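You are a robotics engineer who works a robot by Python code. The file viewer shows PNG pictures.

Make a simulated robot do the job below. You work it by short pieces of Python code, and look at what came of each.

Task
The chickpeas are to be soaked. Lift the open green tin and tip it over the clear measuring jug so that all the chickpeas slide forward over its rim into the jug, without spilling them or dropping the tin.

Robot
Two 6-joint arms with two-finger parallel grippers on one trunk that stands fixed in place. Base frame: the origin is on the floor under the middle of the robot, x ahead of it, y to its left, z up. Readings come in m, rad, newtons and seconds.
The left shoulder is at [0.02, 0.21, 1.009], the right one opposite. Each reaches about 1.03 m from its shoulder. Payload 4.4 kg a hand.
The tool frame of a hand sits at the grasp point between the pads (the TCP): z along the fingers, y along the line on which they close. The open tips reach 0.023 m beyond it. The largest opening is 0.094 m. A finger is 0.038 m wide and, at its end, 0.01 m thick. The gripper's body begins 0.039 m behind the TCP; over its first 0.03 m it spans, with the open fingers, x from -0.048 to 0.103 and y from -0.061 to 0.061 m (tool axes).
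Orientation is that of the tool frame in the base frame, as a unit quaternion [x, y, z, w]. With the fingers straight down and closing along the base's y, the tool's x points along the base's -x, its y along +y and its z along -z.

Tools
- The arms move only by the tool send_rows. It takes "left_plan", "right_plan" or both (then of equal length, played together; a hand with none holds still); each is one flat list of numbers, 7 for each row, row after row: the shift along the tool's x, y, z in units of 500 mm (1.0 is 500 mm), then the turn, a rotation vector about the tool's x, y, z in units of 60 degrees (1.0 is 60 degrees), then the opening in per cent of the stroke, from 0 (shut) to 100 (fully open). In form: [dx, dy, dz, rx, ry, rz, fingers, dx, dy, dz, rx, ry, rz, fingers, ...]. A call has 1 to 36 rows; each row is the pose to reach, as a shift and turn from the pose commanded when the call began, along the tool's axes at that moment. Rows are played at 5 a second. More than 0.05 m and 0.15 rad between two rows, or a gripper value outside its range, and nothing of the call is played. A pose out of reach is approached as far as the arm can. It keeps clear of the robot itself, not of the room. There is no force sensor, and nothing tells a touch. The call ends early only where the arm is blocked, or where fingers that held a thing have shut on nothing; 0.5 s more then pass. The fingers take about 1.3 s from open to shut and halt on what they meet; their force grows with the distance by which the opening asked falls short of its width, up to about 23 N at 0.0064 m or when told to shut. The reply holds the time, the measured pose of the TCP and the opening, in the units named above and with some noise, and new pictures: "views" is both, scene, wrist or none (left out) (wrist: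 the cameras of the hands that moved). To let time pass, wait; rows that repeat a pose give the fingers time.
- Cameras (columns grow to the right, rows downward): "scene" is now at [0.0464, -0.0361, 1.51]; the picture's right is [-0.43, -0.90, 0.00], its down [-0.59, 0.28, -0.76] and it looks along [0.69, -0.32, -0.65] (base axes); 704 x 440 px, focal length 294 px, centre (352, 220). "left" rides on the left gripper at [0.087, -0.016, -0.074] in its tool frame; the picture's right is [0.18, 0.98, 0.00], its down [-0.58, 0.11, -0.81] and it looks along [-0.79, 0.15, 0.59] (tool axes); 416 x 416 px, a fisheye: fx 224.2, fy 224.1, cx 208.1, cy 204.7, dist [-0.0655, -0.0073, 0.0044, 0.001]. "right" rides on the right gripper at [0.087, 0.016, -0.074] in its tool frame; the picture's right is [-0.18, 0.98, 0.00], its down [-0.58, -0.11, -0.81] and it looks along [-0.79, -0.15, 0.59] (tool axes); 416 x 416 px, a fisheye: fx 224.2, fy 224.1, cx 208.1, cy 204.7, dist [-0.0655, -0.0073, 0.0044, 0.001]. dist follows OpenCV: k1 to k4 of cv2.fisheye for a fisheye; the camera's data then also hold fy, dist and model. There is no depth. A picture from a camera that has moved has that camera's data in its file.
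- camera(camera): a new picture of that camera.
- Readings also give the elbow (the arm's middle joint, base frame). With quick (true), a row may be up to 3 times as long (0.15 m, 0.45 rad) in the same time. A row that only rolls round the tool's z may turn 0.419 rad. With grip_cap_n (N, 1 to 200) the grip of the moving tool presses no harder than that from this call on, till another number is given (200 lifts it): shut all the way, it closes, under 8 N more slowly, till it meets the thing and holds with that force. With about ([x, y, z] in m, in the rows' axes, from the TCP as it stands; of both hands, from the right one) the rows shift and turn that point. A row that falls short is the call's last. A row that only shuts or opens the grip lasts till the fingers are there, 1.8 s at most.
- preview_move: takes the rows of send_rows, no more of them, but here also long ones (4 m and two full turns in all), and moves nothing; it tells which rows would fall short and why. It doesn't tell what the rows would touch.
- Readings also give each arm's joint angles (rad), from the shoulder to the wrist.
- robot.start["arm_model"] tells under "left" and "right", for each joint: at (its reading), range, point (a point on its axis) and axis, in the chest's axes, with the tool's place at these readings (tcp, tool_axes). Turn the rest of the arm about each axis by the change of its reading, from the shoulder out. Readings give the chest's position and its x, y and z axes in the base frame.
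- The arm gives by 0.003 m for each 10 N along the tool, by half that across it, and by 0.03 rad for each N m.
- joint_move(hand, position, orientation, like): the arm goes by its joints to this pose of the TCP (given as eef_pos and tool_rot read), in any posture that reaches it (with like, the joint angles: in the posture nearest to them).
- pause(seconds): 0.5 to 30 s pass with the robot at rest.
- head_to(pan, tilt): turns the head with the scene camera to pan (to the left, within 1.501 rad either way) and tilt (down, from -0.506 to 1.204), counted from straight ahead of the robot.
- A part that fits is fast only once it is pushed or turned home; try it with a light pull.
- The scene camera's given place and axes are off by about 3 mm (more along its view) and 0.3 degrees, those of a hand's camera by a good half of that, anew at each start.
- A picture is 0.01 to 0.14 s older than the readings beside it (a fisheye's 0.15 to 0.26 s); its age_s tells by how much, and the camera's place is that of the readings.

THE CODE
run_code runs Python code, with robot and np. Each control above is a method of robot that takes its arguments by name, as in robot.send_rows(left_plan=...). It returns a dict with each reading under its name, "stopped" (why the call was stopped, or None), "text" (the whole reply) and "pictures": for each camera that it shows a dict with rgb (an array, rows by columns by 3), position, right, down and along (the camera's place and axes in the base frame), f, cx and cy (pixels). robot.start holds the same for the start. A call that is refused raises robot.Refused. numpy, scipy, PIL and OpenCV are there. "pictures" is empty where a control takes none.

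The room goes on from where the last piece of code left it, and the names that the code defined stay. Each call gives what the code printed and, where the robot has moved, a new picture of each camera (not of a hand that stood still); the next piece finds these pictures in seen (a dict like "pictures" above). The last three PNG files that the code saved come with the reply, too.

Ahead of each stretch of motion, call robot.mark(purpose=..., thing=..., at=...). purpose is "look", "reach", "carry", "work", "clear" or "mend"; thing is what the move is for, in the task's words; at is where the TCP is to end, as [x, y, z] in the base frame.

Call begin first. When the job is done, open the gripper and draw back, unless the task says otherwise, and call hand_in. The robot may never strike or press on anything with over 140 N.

Request:
begin()

```text
The code runs in /workdir/runs/start0.
clock: 0.0
left_eef_pos: [0.5303, -0.001, 1.3309]
left_tool_rot: [0.175, 0.985, -0.002, 0.0]
left_grip_width: 0.0937
left_joint angles: [-0.735, 0.476, 0.0, 1.251, -0.257, 1.649, 0.393]
left_elbow: [0.2045, 0.1886, 1.4387]
right_eef_pos: [0.431, -0.4905, 1.3632]
right_tool_rot: [0.176, 0.984, -0.001, 0.0]
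right_grip_width: 0.094
right_joint angles: [0.037, 0.042, 0.0, 1.349, -0.354, 1.726, 0.255]
right_elbow: [0.0803, -0.3723, 1.4462]
chest position: [-0.0002, -0.0003, 1.0084]
chest axes: [[1.0, 0.0, 0.0], [0.0, 1.0, 0.0], [0.0, 0.0, 1.0]]
head pan, tilt: [-0.442, 0.709]
at 0 s; pictures: scene, right, left
```

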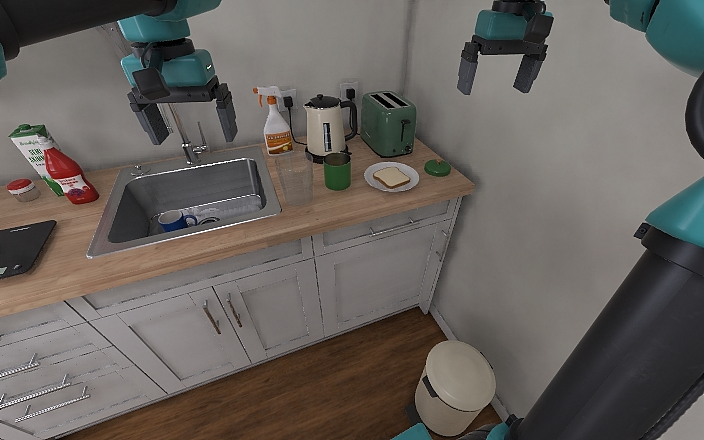

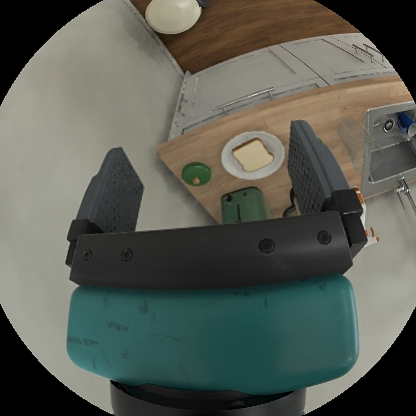

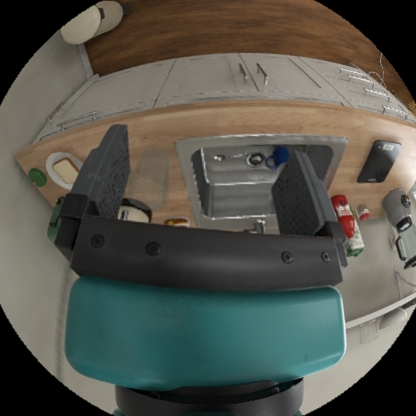

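```python
from PIL import Image
import cv2
S=robot.start
print(S.keys())
for k,p in S['pictures'].items():
    print(k,{a:b for a,b in p.items() if a!='rgb'})
print(S['arm_model'])
def crop(p,box,s,name):
    im=Image.fromarray(p['rgb']).crop(box)
    im=im.resize((im.width*s,im.height*s),Image.BICUBIC); im.save(name)
crop(S['pictures']['scene'],(250,110,400,220),8,'a.png')
crop(S['pictures']['left'],(90,120,210,240),7,'b.png')
crop(S['pictures']['right'],(270,90,390,230),7,'c.png')
```

```text
dict_keys(['stopped', 'text', 'clock', 'left_eef_pos', 'left_tool_rot', 'left_grip_width', 'left_joint angles', 'left_elbow', 'right_eef_pos', 'right_tool_rot', 'right_grip_width', 'right_joint angles', 'right_elbow', 'chest position', 'chest axes', 'head pan, tilt', 'pictures', 'arm_model'])
scene {'position': array([ 0.0464, -0.0361,  1.51  ]), 'right': array([-0.427 , -0.9042,  0.    ]), 'down': array([-0.5891,  0.2782, -0.7587]), 'along': array([ 0.6861, -0.324 , -0.6514]), 'f': 293.6, 'cx': 352.0, 'cy': 220.0, 'age_s': 0.034}
right {'position': array([ 0.3545, -0.4437,  1.4363]), 'right': array([5.122e-01, 8.589e-01, 5.000e-04]), 'down': array([ 0.5078, -0.3034,  0.8063]), 'along': array([ 0.6927, -0.4127, -0.5916]), 'f': 224.2, 'cx': 208.1, 'cy': 204.7, 'fy': 224.1, 'dist': array([-0.0655, -0.0073,  0.0044,  0.001 ]), 'model': 'fisheye', 'age_s': 0.236}
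left {'position': array([0.4442, 0.016 , 1.4055]), 'right': array([ 1.658e-01,  9.862e-01, -5.000e-04]), 'down': array([ 0.5828, -0.0975,  0.8067]), 'along': array([ 0.7955, -0.1341, -0.5909]), 'f': 224.2, 'cx': 208.1, 'cy': 204.7, 'fy': 224.1, 'dist': array([-0.0655, -0.0073,  0.0044,  0.001 ]), 'model': 'fisheye', 'age_s': 0.221}
{'left': {'at': [-0.73478, 0.47682, 0.0, 1.25123, -0.25656, 1.64969, 0.39305], 'range': [[-2.25147, 2.25147], [-1.46608, 2.05949], [0.0, 0.0], [0.03491, 2.56563], [-2.86234, 2.86234], [-2.00713, 2.00713], [-3.00197, 3.00197]], 'point': [[0.02, 0.1484, -0.1677], [0.02, 0.2096, 0.0], [0.0678, 0.2118, 0.1319], [0.2062, 0.1875, 0.4303], [0.2979, 0.1173, 0.4793], [0.5303, -0.001, 0.4994], [0.5303, -0.0011, 0.4294]], 'axis': [[0.0, 0.3429, 0.9394], [0.6705, 0.6969, -0.2544], [0.0, 0.0, 0.0], [0.6705, 0.6969, -0.2544], [-0.7328, 0.6757, -0.0801], [0.678, 0.7351, -0.0015], [0.0001, 0.002, 1.0]], 'slides': [False, False, False, False, False, False, False], 'tcp': [0.5303, -0.0014, 0.3224], 'tool_axes': [[-0.9387, 0.3448, -0.0006], [0.3448, 0.9387, -0.0019], [-0.0001, -0.002, -1.0]]}, 'right': {'at': [0.03683, 0.04189, 0.0, 1.34984, -0.35413, 1.72631, 0.25534], 'range': [[-2.25147, 2.25147], [-1.46608, 2.05949], [0.0, 0.0], [0.03491, 2.56563], [-2.86234, 2.86234], [-2.00713, 2.00713], [-3.00197, 3.00197]], 'point': [[0.02, -0.1484, -0.1677], [0.02, -0.2096, 0.0], [0.0259, -0.2579, 0.1316], [0.0805, -0.3713, 0.4365], [0.1898, -0.3962, 0.4929], [0.4306, -0.4904, 0.5319], [0.4307, -0.4904, 0.4619]], 'axis': [[0.0, 0.3429, -0.9394], [0.0368, 0.9387, 0.3427], [0.0, 0.0, 0.0], [0.0368, 0.9387, 0.3427], [0.9834, -0.0951, 0.1549], [0.0963, 0.9954, 0.0], [0.0, 0.0, -1.0]], 'slides': [False, False, False, False, False, False, False], 'tcp': [0.4307, -0.4904, 0.3549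], 'tool_axes': [[-0.9388, 0.3445, 0.0], [0.3446, 0.9388, 0.0], [0.0, 0.0, -1.0]]}}
at 0 s; pictures: a.png, b.png, c.png
```

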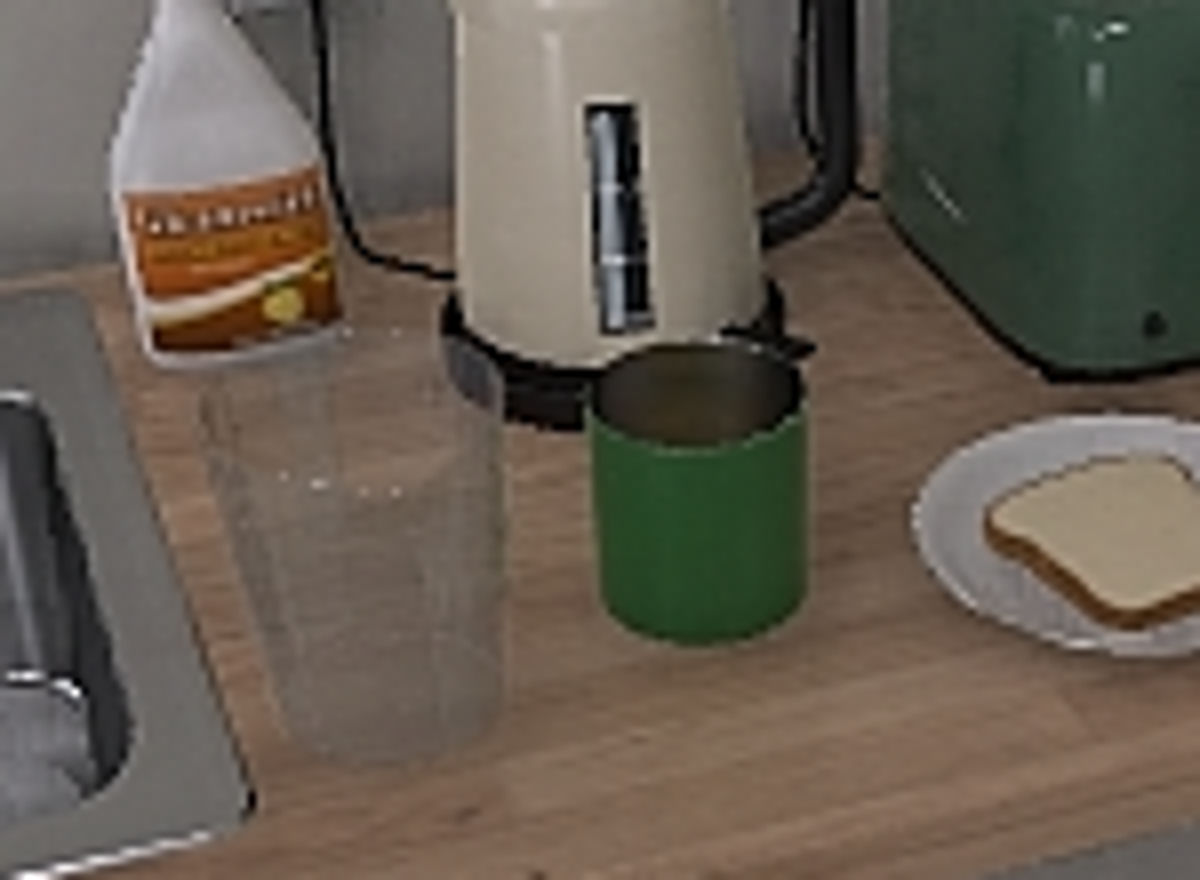

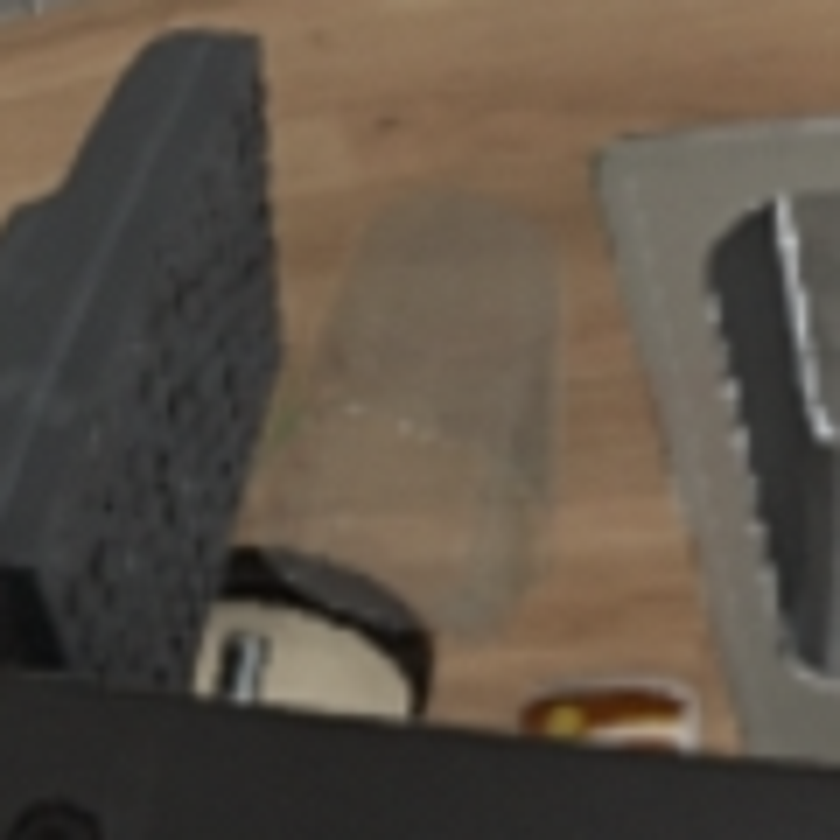

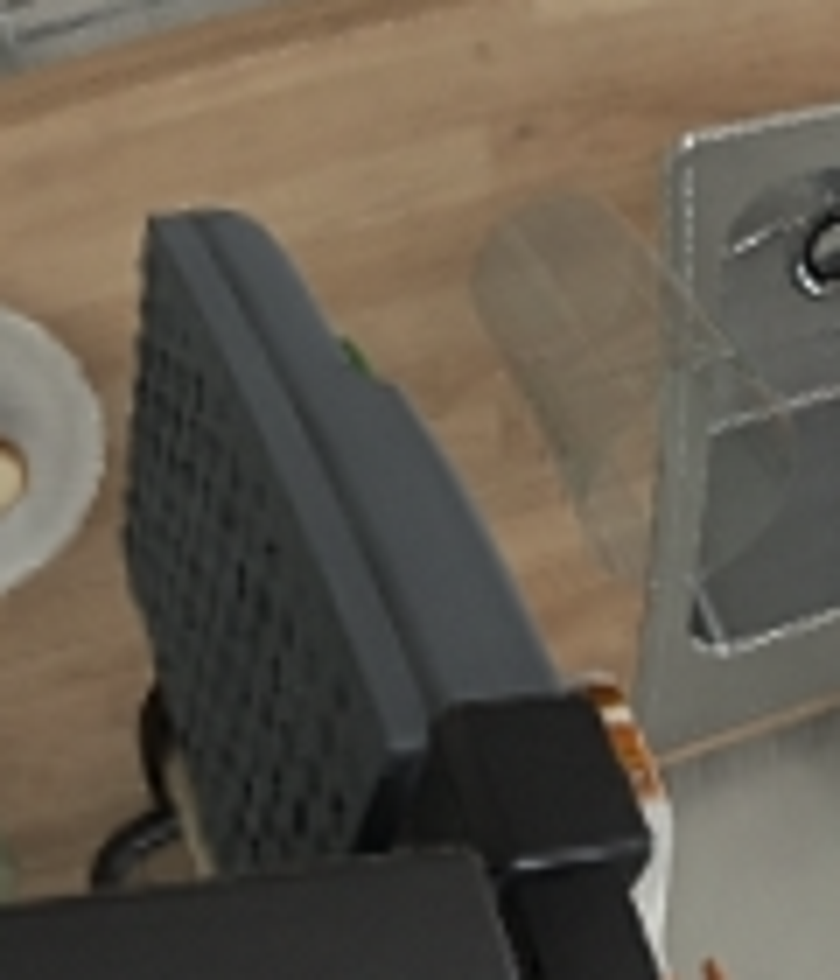

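```python
from scipy.spatial.transform import Rotation as R
from scipy.optimize import least_squares
def ray(p,u,v):
    if p.get('model')=='fisheye':
        K=np.array([[p['f'],0,p['cx']],[0,p['fy'],p['cy']],[0,0,1.]])
        x,y=cv2.fisheye.undistortPoints(np.array([[[u,v]]],float),K,np.array(p['dist'],float))[0,0]
    else:
        x,y=(u-p['cx'])/p['f'],(v-p['cy'])/p['f']
    d=x*p['right']+y*p['down']+p['along']
    return d/np.linalg.norm(d)
def proj(p,P):
    P=np.atleast_2d(P)-p['position']
    c=np.stack([P@p['right'],P@p['down'],P@p['along']],1)
    if p.get('model')=='fisheye':
        r=np.hypot(c[:,0],c[:,1]); th=np.arctan2(r,c[:,2]); k=p['dist']
        td=th*(1+k[0]*th**2+k[1]*th**4+k[2]*th**6+k[3]*th**8)
        return np.stack([p['cx']+p['f']*td*c[:,0]/r,p['cy']+p['fy']*td*c[:,1]/r],1)
    return np.stack([p['cx']+p['f']*c[:,0]/c[:,2],p['cy']+p['f']*c[:,1]/c[:,2]],1)
def tri(obs):
    A=np.zeros((3,3));b=np.zeros(3)
    for p,u,v in obs:
        d=ray(p,u,v);M=np.eye(3)-np.outer(d,d);A+=M;b+=M@p['position']
    X=np.linalg.solve(A,b)
    return X.round(4),[(proj(p,X)[0]-[u,v]).round(1) for p,u,v in obs]
def onz(p,u,v,z):
    d=ray(p,u,v);return p['position']+d*(z-p['position'][2])/d[2]
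def avg(cam,n=8):
    ps=[robot.camera(camera=cam)['pictures'][cam] for _ in range(n)]
    p=dict(ps[-1]);p['rgb']=np.mean([q['rgb'].astype(float) for q in ps],0).round().astype(np.uint8)
    for k in ['position','right','down','along']: p[k]=np.mean([q[k] for q in ps],0)
    return p
sc,le,ri=avg('scene'),avg('left'),avg('right')
print(tri([(sc,250+465/8,110+815/8),(le,90+385/7,120+122/7),(ri,270+524/7,90+130/7)]))
print(tri([(sc,250+250/8,110+815/8),(le,90+600/7,120+148/7),(ri,270+680/7,90+137/7)]))
print(tri([(sc,474,184),(le,15,154),(ri,157,146)]))
def cropc(p,box,s,name,gain=2.0):
    a=p['rgb'][box[1]:box[3],box[0]:box[2]].astype(float)
    m=np.median(a.reshape(-1,3),0)
    a=np.clip((a-m)*gain+128,0,255).astype(np.uint8)
    im=Image.fromarray(a);im.resize((im.width*s,im.height*s),Image.BICUBIC).save(name)
cropc(sc,(265,140,365,215),12,'a.png',2.5)
cropc(le,(115,135,185,220),12,'b.png',3)
cropc(ri,(325,105,395,190),12,'c.png',3)
print(robot.camera(camera='scene')['text'])
```

```text
(array([ 0.7652, -0.2183,  0.9148]), [array([-0.5,  1.1]), array([-1.1,  0.1]), array([0.4, 0.9])])
(array([ 0.788 , -0.1359,  0.9253]), [array([-1.4,  1.4]), array([-2. , -0.4]), array([0.5, 1.5])])
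(array([ 0.6409, -0.7863,  0.9226]), [array([-1.4,  3.8]), array([-2.1,  0.1]), array([1.9, 3.8])])
taken
at 0 s; pictures: a.png, b.png, c.png
```

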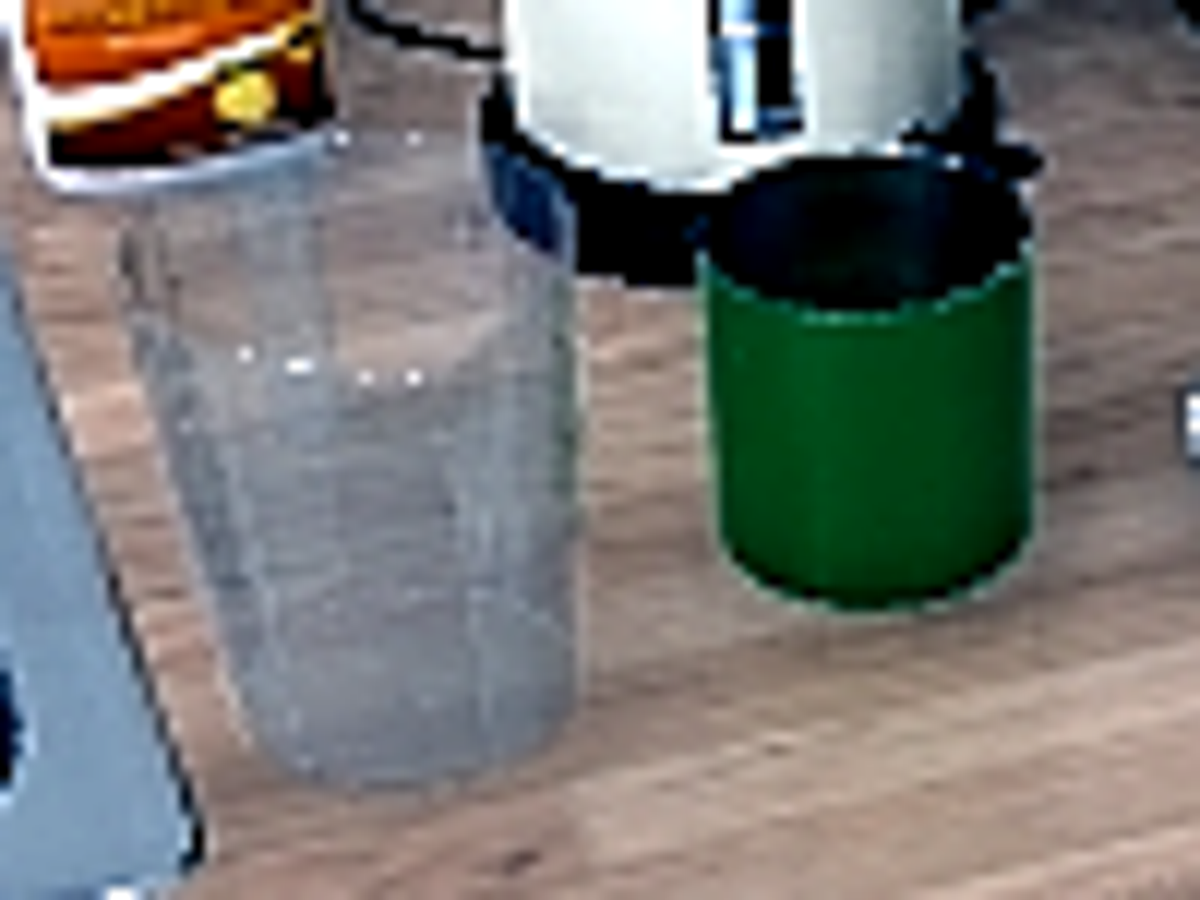

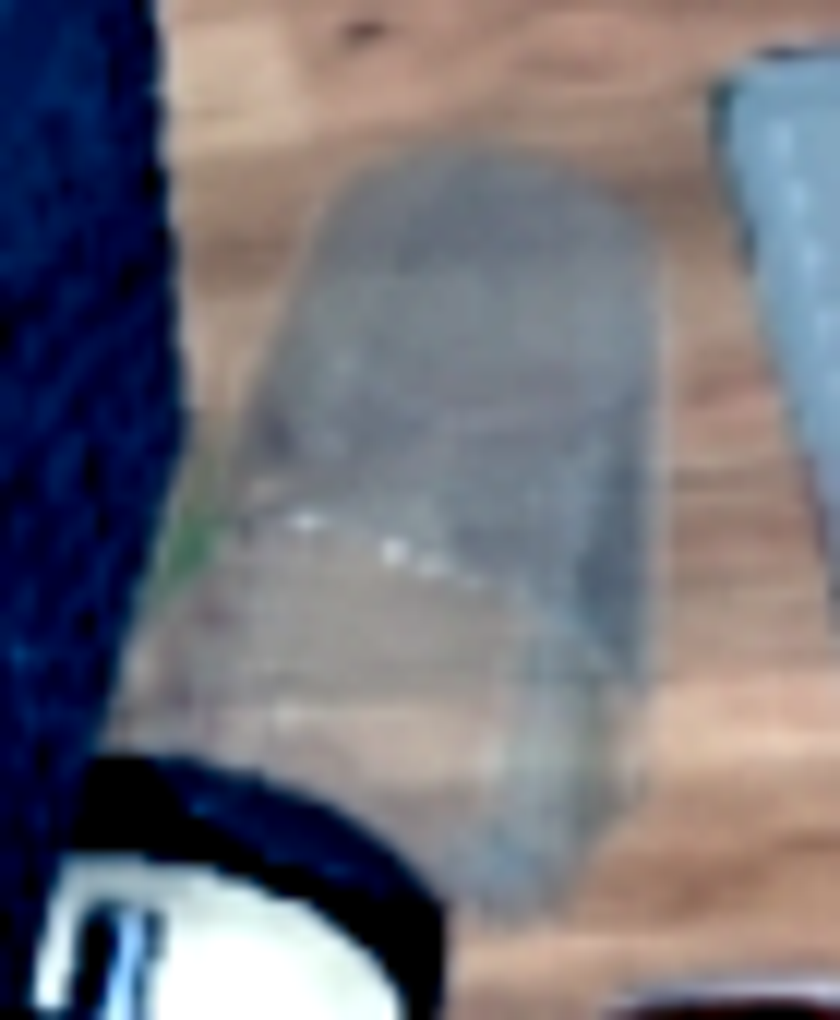

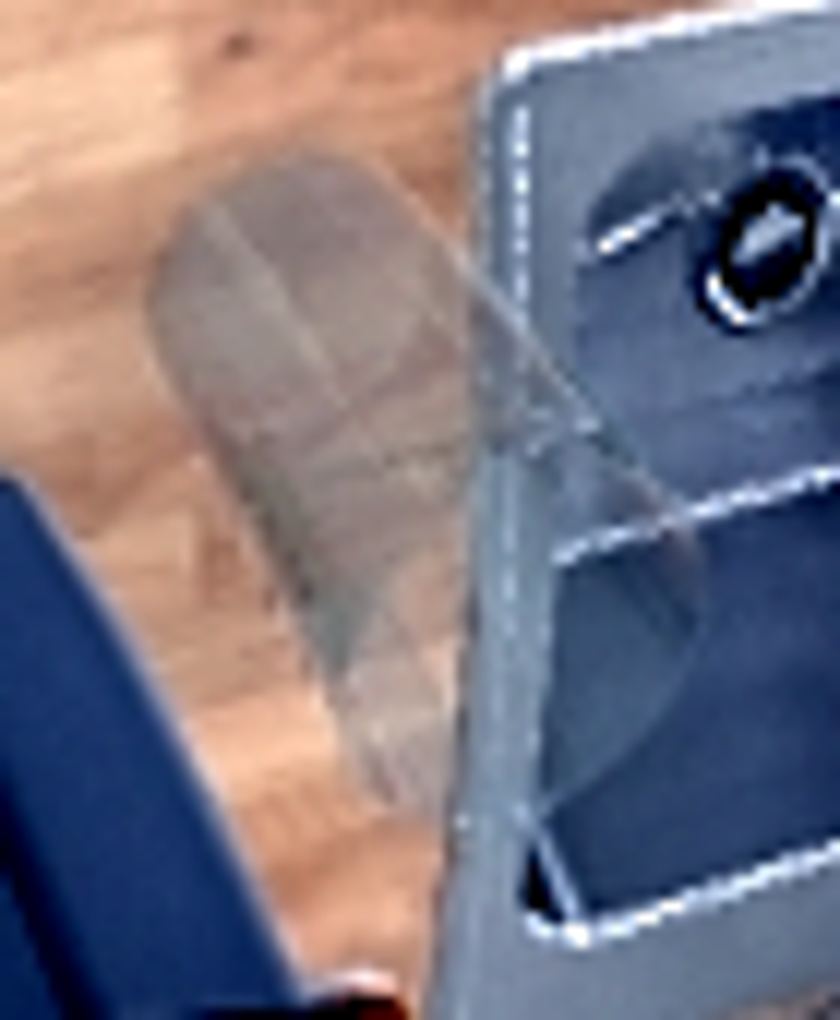

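```python
def top(p,z,x0=0.55,x1=1.2,y0=-0.85,y1=0.1,res=0.001):
    xs=np.arange(x1,x0,-res);ys=np.arange(y1,y0,-res)
    X,Y=np.meshgrid(xs,ys,indexing='ij')
    uv=proj(p,np.stack([X.ravel(),Y.ravel(),np.full(X.size,z)],1)).reshape(*X.shape,2).astype(np.float32)
    if p.get('model')!='fisheye': uv-=0.5
    return cv2.remap(p['rgb'],uv[...,0],uv[...,1],cv2.INTER_CUBIC)
def hp(a):
    g=a.astype(np.float32).mean(2);return cv2.GaussianBlur(g,(0,0),2)-cv2.GaussianBlur(g,(0,0),12)
for z in np.arange(0.89,0.94,0.005):
    kw=dict(x0=0.74,x1=0.79,y0=-0.4,y1=-0.16)
    a,b,c=[hp(top(p,z,**kw)) for p in (sc,le,ri)]
    cc=lambda a,b:round(np.corrcoef(a.ravel(),b.ravel())[0,1],2)
    print(round(z,3),cc(a[:,:120],b[:,:120]),cc(a,c),cc(b[:,:120],c[:,:120]))
print(tri([(sc,265+520/12,140+860/12),(le,114.5+362/12,134.5+30/12),(ri,324.5+237/12,104.5+45/12)]))
Image.fromarray(top(sc,0.915)).save('a.png');Image.fromarray(top(le,0.915)).save('b.png');Image.fromarray(top(ri,0.915)).save('c.png')
```

```text
0.89 0.04 0.01 0.15
0.895 -0.02 -0.04 0.18
0.9 0.01 -0.01 0.25
0.905 0.12 0.0 0.35
0.91 0.17 -0.02 0.34
0.915 0.26 -0.06 0.25
0.92 0.31 -0.01 0.21
0.925 0.32 0.14 0.14
0.93 0.22 0.21 0.03
0.935 0.09 0.22 -0.05
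(array([ 0.7646, -0.2194,  0.9143]), [array([-0.4,  1.4]), array([-1.1,  0.3]), array([0.7, 1.1])])
at 0 s; pictures: a.png, b.png, c.png
```

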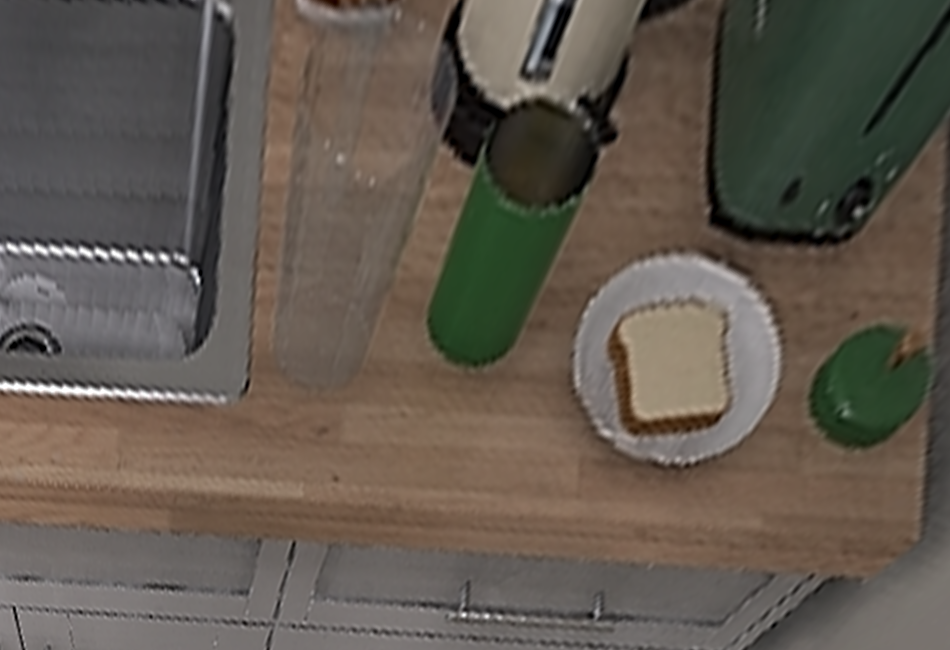

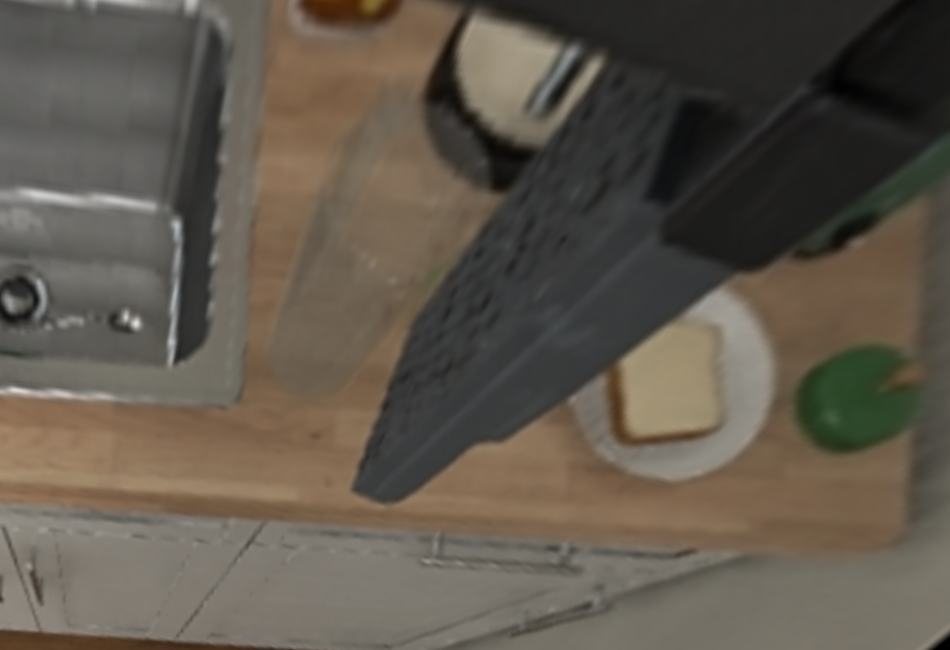

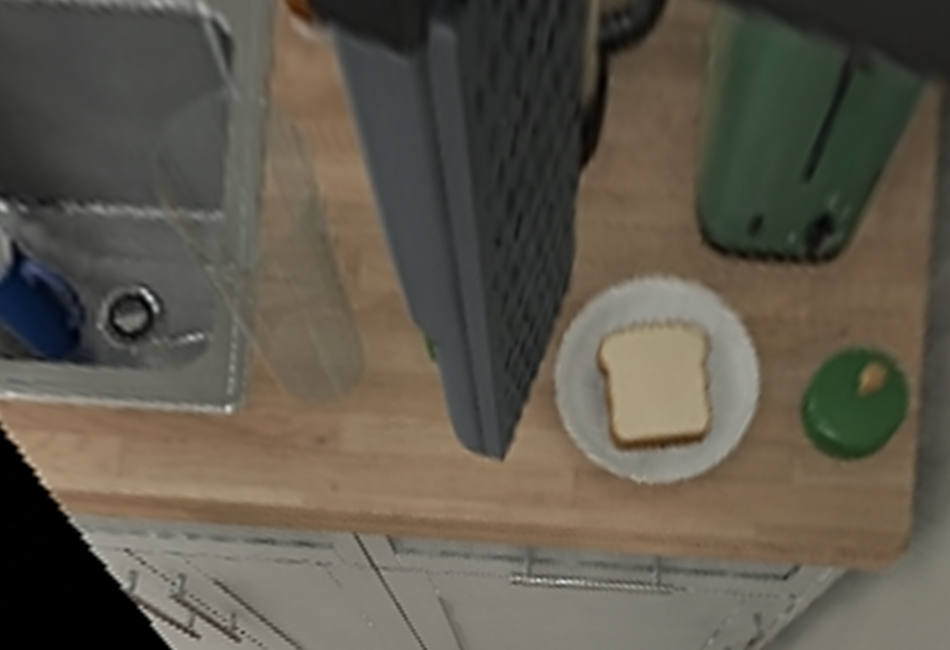

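```python
Z0=0.918
def circ(c,r,n=360):
    a=np.linspace(0,2*np.pi,n);return np.stack([c[0]+r*np.cos(a),c[1]+r*np.sin(a),np.full(n,c[2])],1)
def dist_to(p,P,pts):
    uv=proj(p,P);return [np.min(np.linalg.norm(uv-q,axis=1)) for q in pts]
s=lambda L:np.array(L)/12+[265,140]
tin_top=s([(703,245),(750,292),(850,316),(950,300),(1010,268),(1035,225),(1000,178),(900,152),(800,162),(735,195)])
tin_bot=s([(722,545),(770,590),(870,610),(960,595),(1015,555),(1032,510)])
f=lambda x:dist_to(sc,circ([x[0],x[1],Z0],x[2],1500),tin_bot)+dist_to(sc,circ([x[0],x[1],Z0+x[3]],x[2],1500),tin_top)
r=least_squares(f,[0.87,-0.37,0.04,0.1],diff_step=1e-3);print('tin',r.x,np.round(r.fun,1))
jt=s([(115,245),(150,315),(245,355),(300,366),(367,377),(413,377),(520,320),(575,235),(540,165),(413,138),(340,138)])
jb=s([(255,745),(310,785),(410,797),(500,775),(565,725)])
l=lambda L:np.array(L)/12+[114.5,134.5]
jtl=l([(305,520),(395,550),(470,580),(600,660),(645,760),(590,860),(510,920)])
jbl=l([(330,200),(400,155),(480,140),(570,165),(645,230)])
q=lambda L:np.array(L)/12+[324.5,104.5]
jtr=q([(700,560),(695,650),(630,750),(540,820),(400,820),(345,730),(360,620)])
jbr=q([(145,310),(190,205),(290,150),(370,170)])
def f(x):
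    T=circ([x[0],x[1],Z0+x[4]],x[3],1500);B=circ([x[0],x[1],Z0],x[2],1500)
    return dist_to(sc,T,jt)+dist_to(sc,B,jb)
r=least_squares(f,[0.85,-0.22,0.045,0.055,0.14],diff_step=1e-3);print('jug',r.x,np.round(r.fun,1))
def f(x):
    T=circ([x[0],x[1],Z0+x[4]],x[3],1500);B=circ([x[0],x[1],Z0],x[2],1500)
    return dist_to(le,T,jtl)+dist_to(le,B,jbl)+dist_to(ri,T,jtr)+dist_to(ri,B,jbr)
r2=least_squares(f,[0.85,-0.22,0.045,0.055,0.14],diff_step=1e-3);print('jug',r2.x,np.round(r2.fun,1))
def over(p,box,s,curves,name,gain=1.0):
    a=p['rgb'][box[1]:box[3],box[0]:box[2]].astype(float)
    if gain!=1:
        m=np.median(a.reshape(-1,3),0);a=(a-m)*gain+128
    a=np.clip(a,0,255).astype(np.uint8)
    im=np.array(Image.fromarray(a).resize((a.shape[1]*s,a.shape[0]*s),Image.BICUBIC))
    o=0.5 if p.get('model')=='fisheye' else 0
    for C in curves:
        for u,v in (proj(p,C)+o-box[:2])*s:
            if np.isfinite(u): cv2.circle(im,(int(u),int(v)),2,(255,0,0),-1)
    Image.fromarray(im).save(name)
J=lambda x:[circ([x[0],x[1],Z0+x[4]],x[3],60),circ([x[0],x[1],Z0],x[2],60)]
over(sc,(265,140,365,215),12,J(r.x),'a.png',2.5)
over(le,(115,135,185,220),12,J(r2.x),'b.png',3)
over(ri,(325,105,395,190),12,J(r2.x),'c.png',3)
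```

```text
tin [ 0.87490543 -0.37197306  0.04667668  0.09818041] [0.3 0.1 0.  0.  0.4 0.  0.  0.1 0.1 0.2 0.2 0.3 0.3 0.1 0.1 0.5]
jug [ 0.84987556 -0.2189024   0.04708722  0.05950257  0.14191269] [0.4 0.9 0.7 0.3 0.9 1.5 0.  0.7 0.6 0.  0.1 0.1 0.1 0.  0.1 0.2]
jug [ 0.84973603 -0.21635518  0.05180043  0.06070959  0.13726706] [2.  0.  0.7 0.4 0.2 0.4 2.7 1.5 0.5 0.4 0.4 0.  0.9 0.6 0.6 0.  1.  1.
 0.6 0.1 1.1 0.9 0.4]
at 0 s; pictures: a.png, b.png, c.png
```

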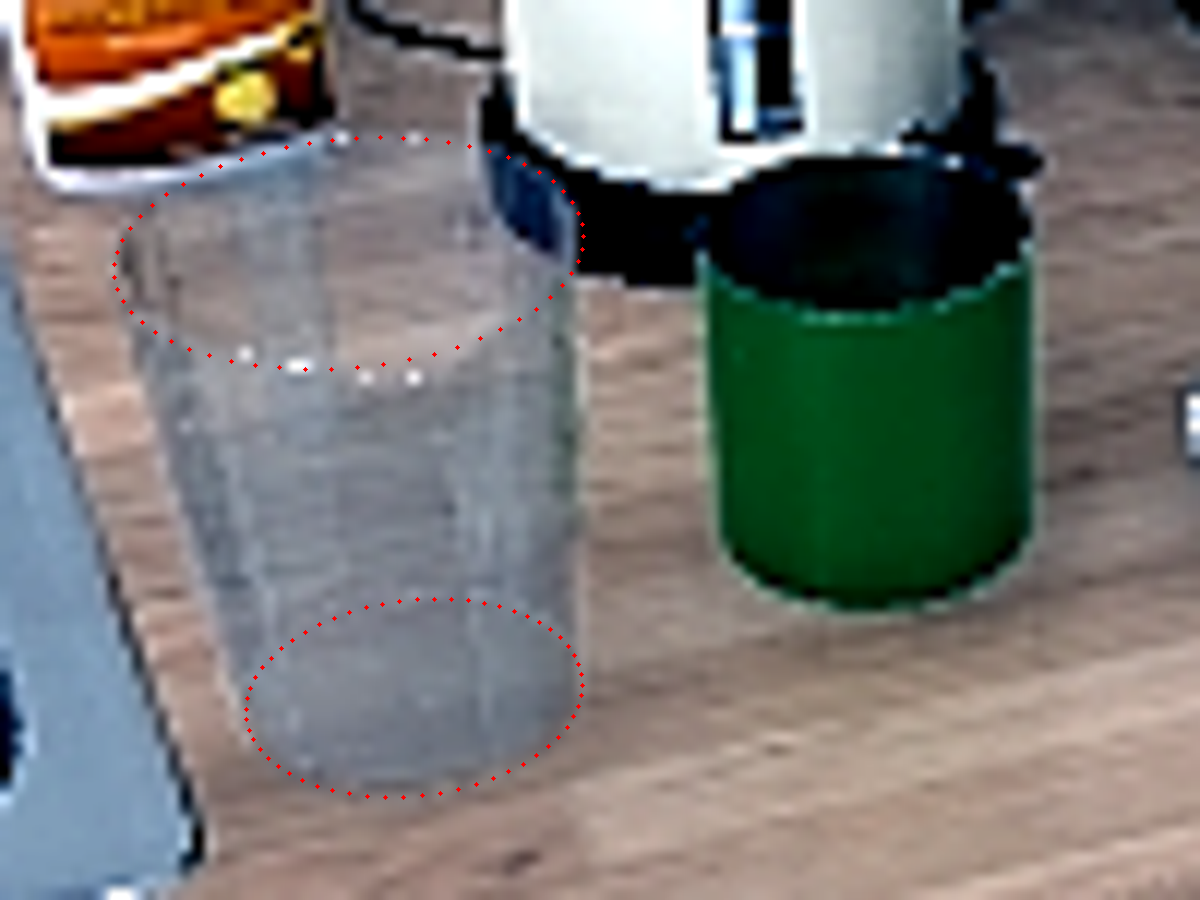

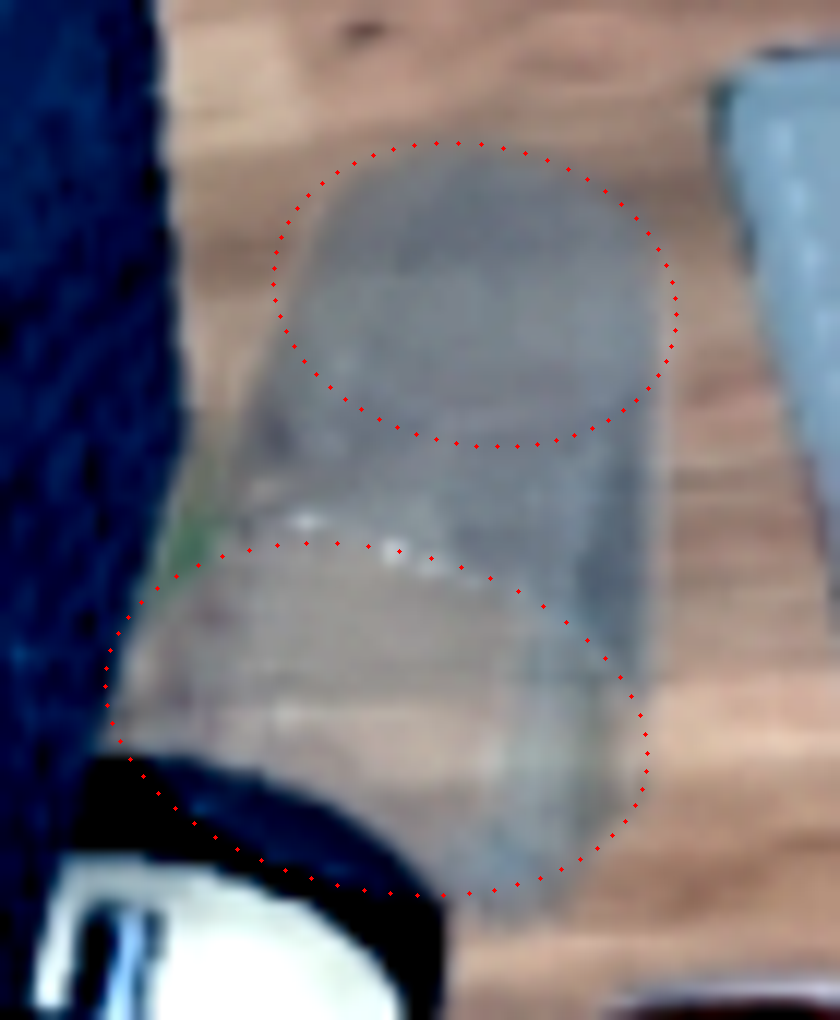

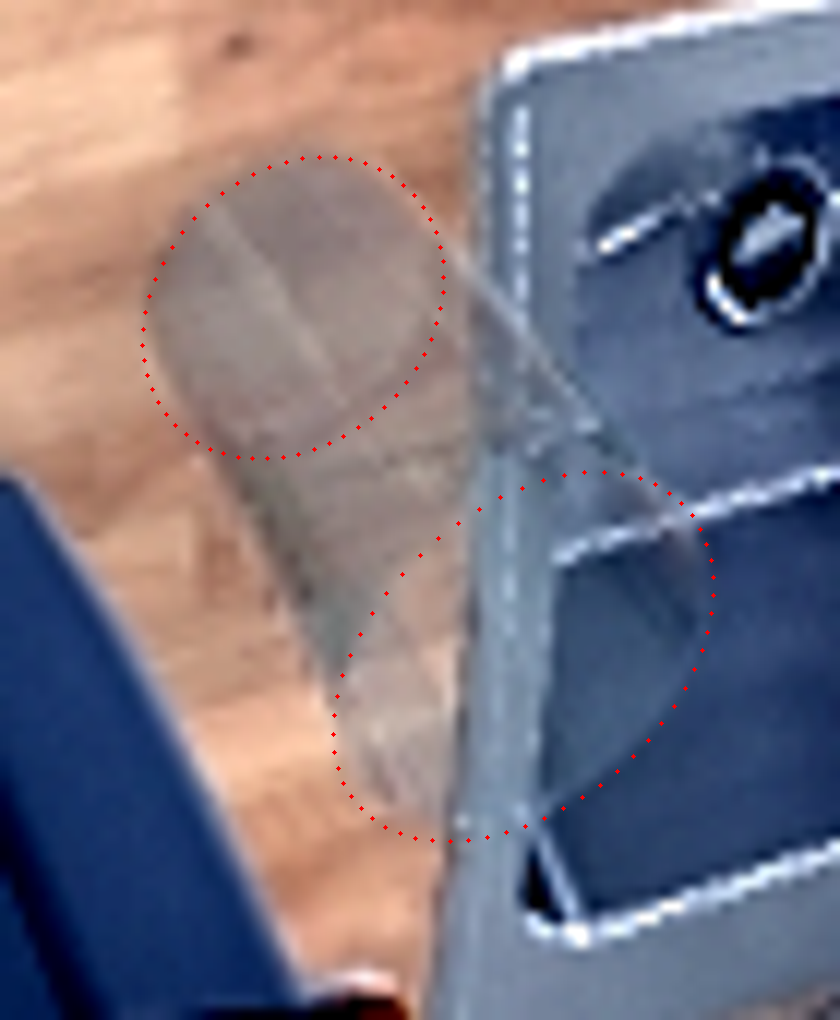

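```python
a=sc['rgb'].astype(float)
np.set_printoptions(linewidth=200,suppress=True,precision=4)
for v in (168,172,176,180):
    print(v,'R',a[v,319:328,0],a[v,347:355,0])
    print(v,'G',a[v,319:328,1],a[v,347:355,1])
for v in range(166,183,2):
    g=a[v,:,1]-a[v,:,0]
    def cross(i0,i1):
        seg=g[i0:i1];m=(seg[:2].mean()+seg[-2:].mean())/2
        for i in range(len(seg)-1):
            if (seg[i]-m)*(seg[i+1]-m)<=0 and seg[i]!=seg[i+1]: return i0+i+0.5+(m-seg[i])/(seg[i+1]-seg[i])
    u0,u1=cross(319,330),cross(346,356)
    d0,d1=ray(sc,u0,v+.5),ray(sc,u1,v+.5)
    a0,a1=np.arctan2(d0[1],d0[0]),np.arctan2(d1[1],d1[0])
    D=np.hypot(0.873-0.0464,-0.372+0.0361)
    print(v,round(u0,2),round(u1,2),round(2*D*np.sin((a0-a1)/2),4))
crop(sc,(315,140,460,205),8,'a.png')
crop(ri,(170,145,230,200),12,'b.png')
crop(sc,(440,0,570,110),8,'c.png')
```

```text
168 R [129. 123. 116. 107. 102.  56.  45.  41.  40.] [ 39.  40.  44.  62. 103.  94. 101. 104.]
168 G [106. 100.  94.  88.  95.  66.  67.  69.  70.] [62. 61. 58. 66. 94. 77. 82. 85.]
172 R [120. 121. 120. 121. 121.  63.  46.  40.  39.] [ 38.  40.  45.  61. 104.  98. 100. 101.]
172 G [ 98.  98.  97. 100. 110.  70.  67.  68.  69.] [62. 60. 59. 65. 94. 82. 81. 83.]
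176 R [124. 123. 123. 119. 119.  81.  50.  42.  39.] [39. 40. 45. 64. 91. 86. 88. 90.]
176 G [103. 102. 102.  98. 105.  81.  66.  67.  68.] [62. 61. 59. 67. 81. 69. 69. 71.]
180 R [118. 116. 115. 114. 109.  97.  53.  43.  40.] [39. 40. 44. 60. 85. 81. 88. 90.]
180 G [96. 94. 93. 92. 92. 92. 65. 67. 68.] [61. 59. 58. 64. 76. 65. 70. 72.]
166 324.0 350.52 0.0914
168 324.15 350.62 0.0917
170 324.31 350.5 0.0912
172 324.36 350.55 0.0917
174 324.55 350.63 0.0918
176 324.83 350.52 0.0909
178 324.84 350.52 0.0913
180 325.04 350.6 0.0913
182 325.14 350.63 0.0916
at 0 s; pictures: a.png, b.png, c.png
```

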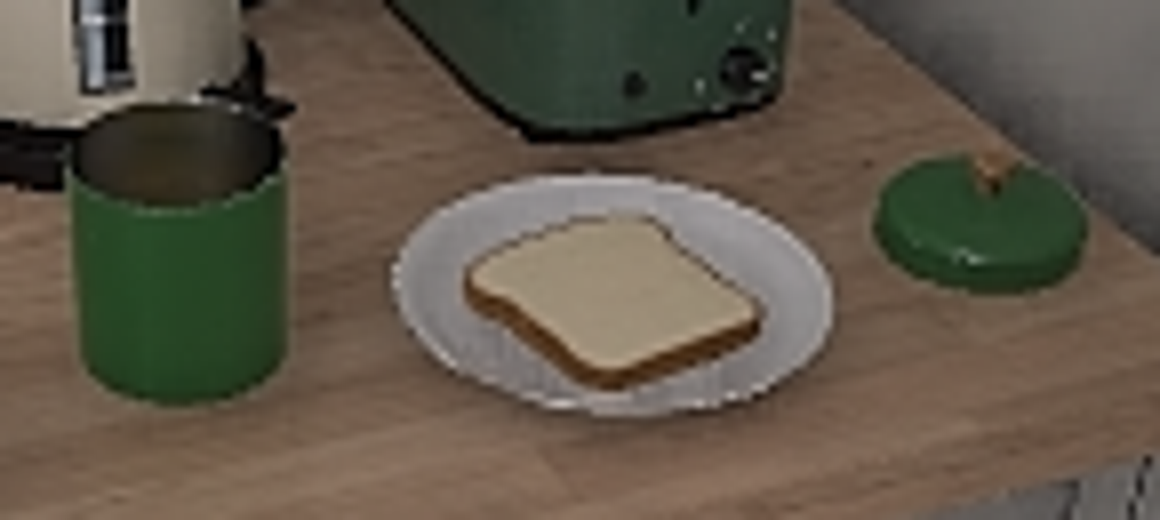

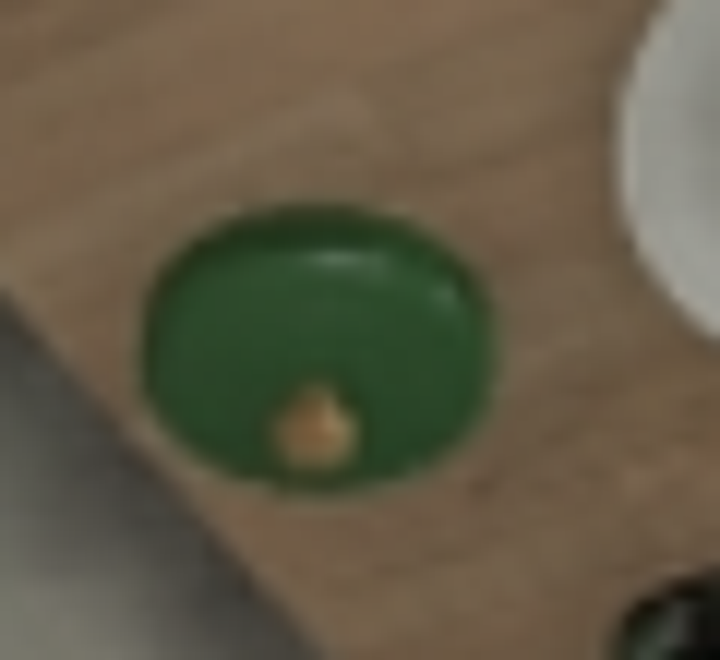

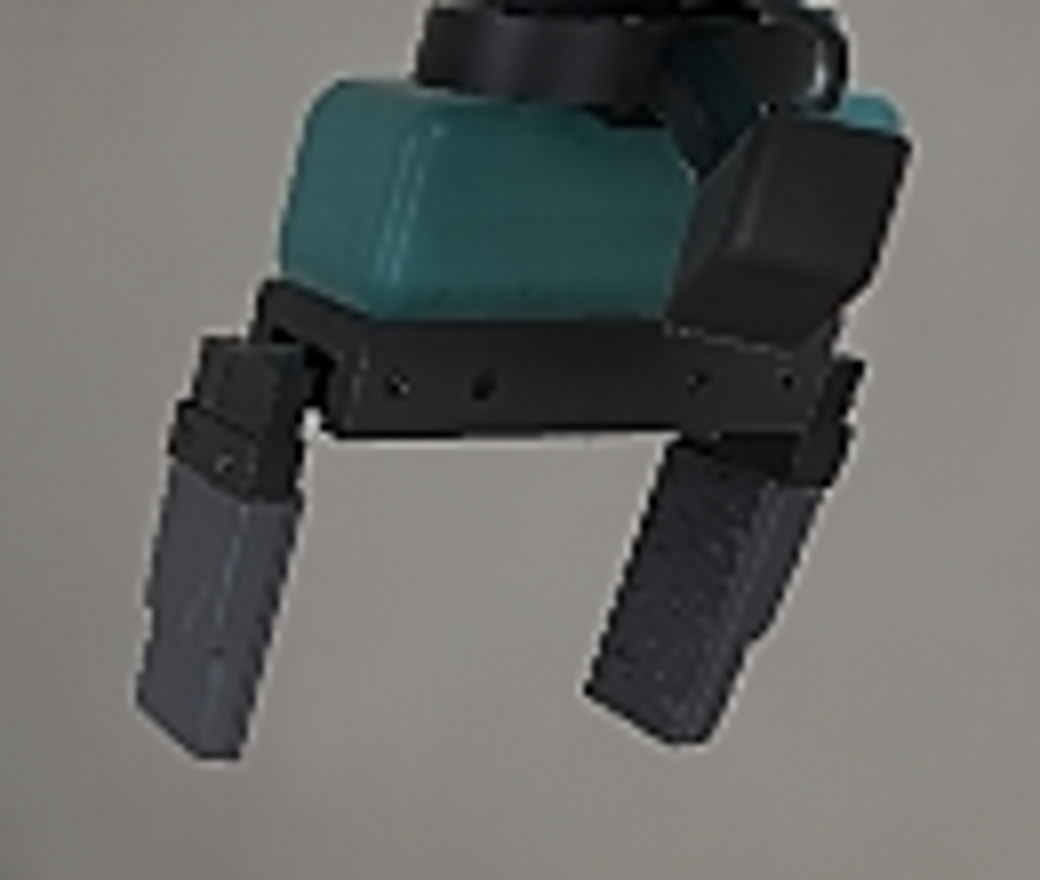

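```python
AM=S['arm_model'];CH=np.array(S['chest position'])
def fk(q,h='right',pts=False):
    m=AM[h];Rm=np.eye(3);t=np.zeros(3);P=[]
    for i in range(7):
        ax=np.array(m['axis'][i]);p=np.array(m['point'][i]);P.append(Rm@p+t+CH)
        if np.linalg.norm(ax)<.5: continue
        Ri=R.from_rotvec(ax/np.linalg.norm(ax)*(q[i]-m['at'][i])).as_matrix()
        t=Rm@(p-Ri@p)+t;Rm=Rm@Ri
    out=(Rm@np.array(m['tcp'])+t+CH,Rm@np.array(m['tool_axes']).T)
    return out+(np.array(P),) if pts else out
def ik(p,Rt,q0,h='right'):
    def f(x):
        q=np.insert(x,2,0);a,b=fk(q,h);return np.r_[a-p,0.3*R.from_matrix(Rt.T@b).as_rotvec()]
    r=least_squares(f,np.delete(np.array(q0,float),2));return np.insert(r.x,2,0),np.linalg.norm(r.fun)
def side(yaw,pitch):
    y,p=np.radians([yaw,pitch]);z=np.array([np.cos(y)*np.cos(p),np.sin(y)*np.cos(p),-np.sin(p)])
    yy=np.array([np.sin(y),-np.cos(y),0]);return np.stack([np.cross(yy,z),yy,z],1)
TIN=np.array([0.870,-0.370,Z0]);JUG=np.array([0.85,-0.218,Z0+0.14])
for yaw in(-20,-10,0,10):
  for pitch in (5,10):
    R0=side(yaw,pitch);fw=np.array([np.cos(np.radians(yaw)),np.sin(np.radians(yaw)),0]);lf=np.cross([0,0,1],fw)
    p=TIN+[0,0,0.058]-0.012*fw
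    q,e=ik(p,R0,[0.1,0.7,0,1.4,0,-0.6,0]);print(yaw,pitch,'grasp',q.round(2),round(e,4),fk(q,pts=True)[2][[3,5]].round(2).tolist())
    lip=R0.T@(TIN+[0,0,0.098]+0.045*lf-p)
    for th in (60,100,140):
        Rt=R.from_rotvec(-fw*np.radians(th)).as_matrix()@R0
        pp=JUG+[0,0,0.03]-0.022*lf-Rt@lip
        q,e=ik(pp,Rt,q);print('     ',th,q.round(2),round(e,4))
```

```text
-20 5 grasp [ 0.05  0.91  0.    1.39  0.43 -0.82  2.5 ] 0.0 [[0.41, -0.31, 1.24], [0.69, -0.31, 0.99]]
      60 [-0.13  0.71  0.    1.5   0.72 -0.9   1.21] 0.0
      100 [-0.18  0.72  0.    1.45  0.75 -0.94  0.47] 0.0
      140 [-0.22  0.76  0.    1.4   0.72 -0.96 -0.22] 0.0
-20 10 grasp [ 0.04  0.89  0.    1.37  0.54 -0.71  2.41] 0.0 [[0.41, -0.32, 1.25], [0.69, -0.31, 1.01]]
      60 [-0.14  0.72  0.    1.45  0.86 -0.91  1.11] 0.0
      100 [-0.19  0.74  0.    1.41  0.81 -1.01  0.43] 0.0
      140 [-0.23  0.79  0.    1.39  0.7  -1.06 -0.2 ] 0.0
-10 5 grasp [ 0.08  0.88  0.    1.46  0.16 -0.76  2.68] 0.0 [[0.41, -0.33, 1.25], [0.68, -0.34, 0.99]]
      60 [-0.1   0.7   0.    1.52  0.51 -0.76  1.35] 0.0
      100 [-0.14  0.69  0.    1.49  0.55 -0.8   0.62] 0.0
      140 [-0.19  0.72  0.    1.47  0.52 -0.85 -0.07] 0.0
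-10 10 grasp [ 0.08  0.87  0.    1.44  0.24 -0.64  2.61] 0.0 [[0.4, -0.33, 1.25], [0.69, -0.34, 1.01]]
      60 [-0.11  0.7   0.    1.48  0.67 -0.76  1.22] 0.0
      100 [-0.16  0.71  0.    1.46  0.63 -0.87  0.55] 0.0
      140 [-0.2   0.75  0.    1.46  0.52 -0.95 -0.06] 0.0
0 5 grasp [ 0.13  0.87  0.    1.51 -0.15 -0.73  2.89] 0.0 [[0.4, -0.35, 1.25], [0.68, -0.37, 0.99]]
      60 [-0.06  0.7   0.    1.53  0.23 -0.66  1.56] 0.0
      100 [-0.11  0.68  0.    1.52  0.29 -0.69  0.82] 0.0
      140 [-0.16  0.7   0.    1.53  0.27 -0.76  0.13] 0.0
0 10 grasp [ 0.12  0.85  0.    1.49 -0.1  -0.61  2.86] 0.0 [[0.4, -0.35, 1.25], [0.68, -0.37, 1.01]]
      60 [-0.07  0.7   0.    1.49  0.42 -0.63  1.4 ] 0.0
      100 [-0.12  0.7   0.    1.49  0.41 -0.75  0.72] 0.0
      140 [-0.16  0.72  0.    1.52  0.29 -0.86  0.12] 0.0
10 5 grasp [ 0.18  0.86  0.    1.53 -0.48 -0.74  3.11] 0.0 [[0.4, -0.37, 1.24], [0.68, -0.4, 0.99]]
      60 [-0.01  0.71  0.    1.54 -0.12 -0.6   1.84] 0.0
      100 [-0.06  0.68  0.    1.54 -0.04 -0.64  1.08] 0.0
      140 [-0.11  0.69  0.    1.57 -0.03 -0.71  0.38] 0.0
10 10 grasp [ 0.17  0.85  0.    1.52 -0.48 -0.62  3.12] 0.0 [[0.39, -0.37, 1.25], [0.69, -0.4, 1.01]]
      60 [-0.03  0.71  0.    1.5   0.08 -0.55  1.67] 0.0
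      100 [-0.08  0.69  0.    1.52  0.11 -0.67  0.96] 0.0
      140 [-0.12  0.7   0.    1.57  0.02 -0.81  0.34] 0.0
at 0 s; pictures: none, as the robot has not moved
```

```python
YAW=-8;PITCH=8
R0=side(YAW,PITCH);fw=np.array([np.cos(np.radians(YAW)),np.sin(np.radians(YAW)),0]);lf=np.cross([0,0,1],fw);up=np.array([0,0,1.])
pre=TIN+[0,0,0.085]-0.115*fw
qp,e=ik(pre,R0,[0.1,0.7,0,1.4,0,-0.6,2.6]);print(pre,qp,e)
q0=np.array(S['right_joint angles'])
for t in np.linspace(0,1,11):
    a,b,P=fk(q0+(qp-q0)*t,pts=True);print(round(t,1),a.round(3),'cam',(a+b@[0.1,0.016,-0.074]).round(3),'wrist',P[5].round(3),'elbow',P[3].round(2))
```

```text
[ 0.7561 -0.354   1.003 ] [ 0.0638  0.6754  0.      1.8318  0.1518 -0.858   2.7039] 1.5722708686707073e-11
0.0 [ 0.431 -0.491  1.364] cam [ 0.342 -0.441  1.437] wrist [ 0.43  -0.491  1.541] elbow [ 0.08 -0.37  1.44]
0.1 [ 0.5   -0.471  1.319] cam [ 0.413 -0.407  1.383] wrist [ 0.472 -0.478  1.494] elbow [ 0.11 -0.37  1.44]
0.2 [ 0.562 -0.449  1.276] cam [ 0.482 -0.373  1.336] wrist [ 0.508 -0.464  1.444] elbow [ 0.14 -0.37  1.43]
0.3 [ 0.617 -0.426  1.236] cam [ 0.548 -0.341  1.297] wrist [ 0.538 -0.449  1.393] elbow [ 0.17 -0.37  1.42]
0.4 [ 0.663 -0.404  1.197] cam [ 0.607 -0.316  1.267] wrist [ 0.562 -0.433  1.34 ] elbow [ 0.19 -0.37  1.41]
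0.5 [ 0.701 -0.385  1.161] cam [ 0.657 -0.302  1.243] wrist [ 0.58  -0.416  1.286] elbow [ 0.22 -0.36  1.4 ]
0.6 [ 0.731 -0.37   1.126] cam [ 0.695 -0.298  1.223] wrist [ 0.592 -0.399  1.232] elbow [ 0.25 -0.36  1.39]
0.7 [ 0.752 -0.36   1.093] cam [ 0.719 -0.306  1.202] wrist [ 0.598 -0.382  1.179] elbow [ 0.27 -0.36  1.37]
0.8 [ 0.763 -0.354  1.062] cam [ 0.726 -0.321  1.177] wrist [ 0.598 -0.364  1.126] elbow [ 0.3  -0.35  1.36]
0.9 [ 0.764 -0.352  1.031] cam [ 0.718 -0.341  1.148] wrist [ 0.593 -0.347  1.076] elbow [ 0.32 -0.35  1.34]
1.0 [ 0.756 -0.354  1.003] cam [ 0.695 -0.362  1.112] wrist [ 0.583 -0.33   1.028] elbow [ 0.34 -0.35  1.32]
at 0 s; pictures: none, as the robot has not moved
```

```python
robot.mark(purpose='reach',thing='open green tin',at=pre.tolist())
last=robot.joint_move(hand='right',position=pre.tolist(),orientation=R.from_matrix(R0).as_quat().tolist(),like=qp.tolist())
print(last['text'])
```

```text
clock: 4.7
left_eef_pos: [0.5302, -0.001, 1.3309]
left_tool_rot: [0.175, 0.985, -0.002, 0.0]
left_grip_width: 0.0937
left_joint angles: [-0.735, 0.476, 0.0, 1.251, -0.257, 1.649, 0.393]
left_elbow: [0.2045, 0.1886, 1.4387]
right_eef_pos: [0.7559, -0.3542, 1.0028]
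right_tool_rot: [0.753, -0.054, 0.655, 0.045]
right_grip_width: 0.094
right_joint angles: [0.063, 0.675, 0.0, 1.833, 0.154, -0.859, 2.705]
right_elbow: [0.3418, -0.3454, 1.3204]
chest position: [-0.0002, -0.0003, 1.0084]
chest axes: [[1.0, 0.0, 0.0], [0.0, 1.0, 0.0], [0.0, 0.0, 1.0]]
head pan, tilt: [-0.442, 0.709]
at 5 s; pictures: scene, right
```

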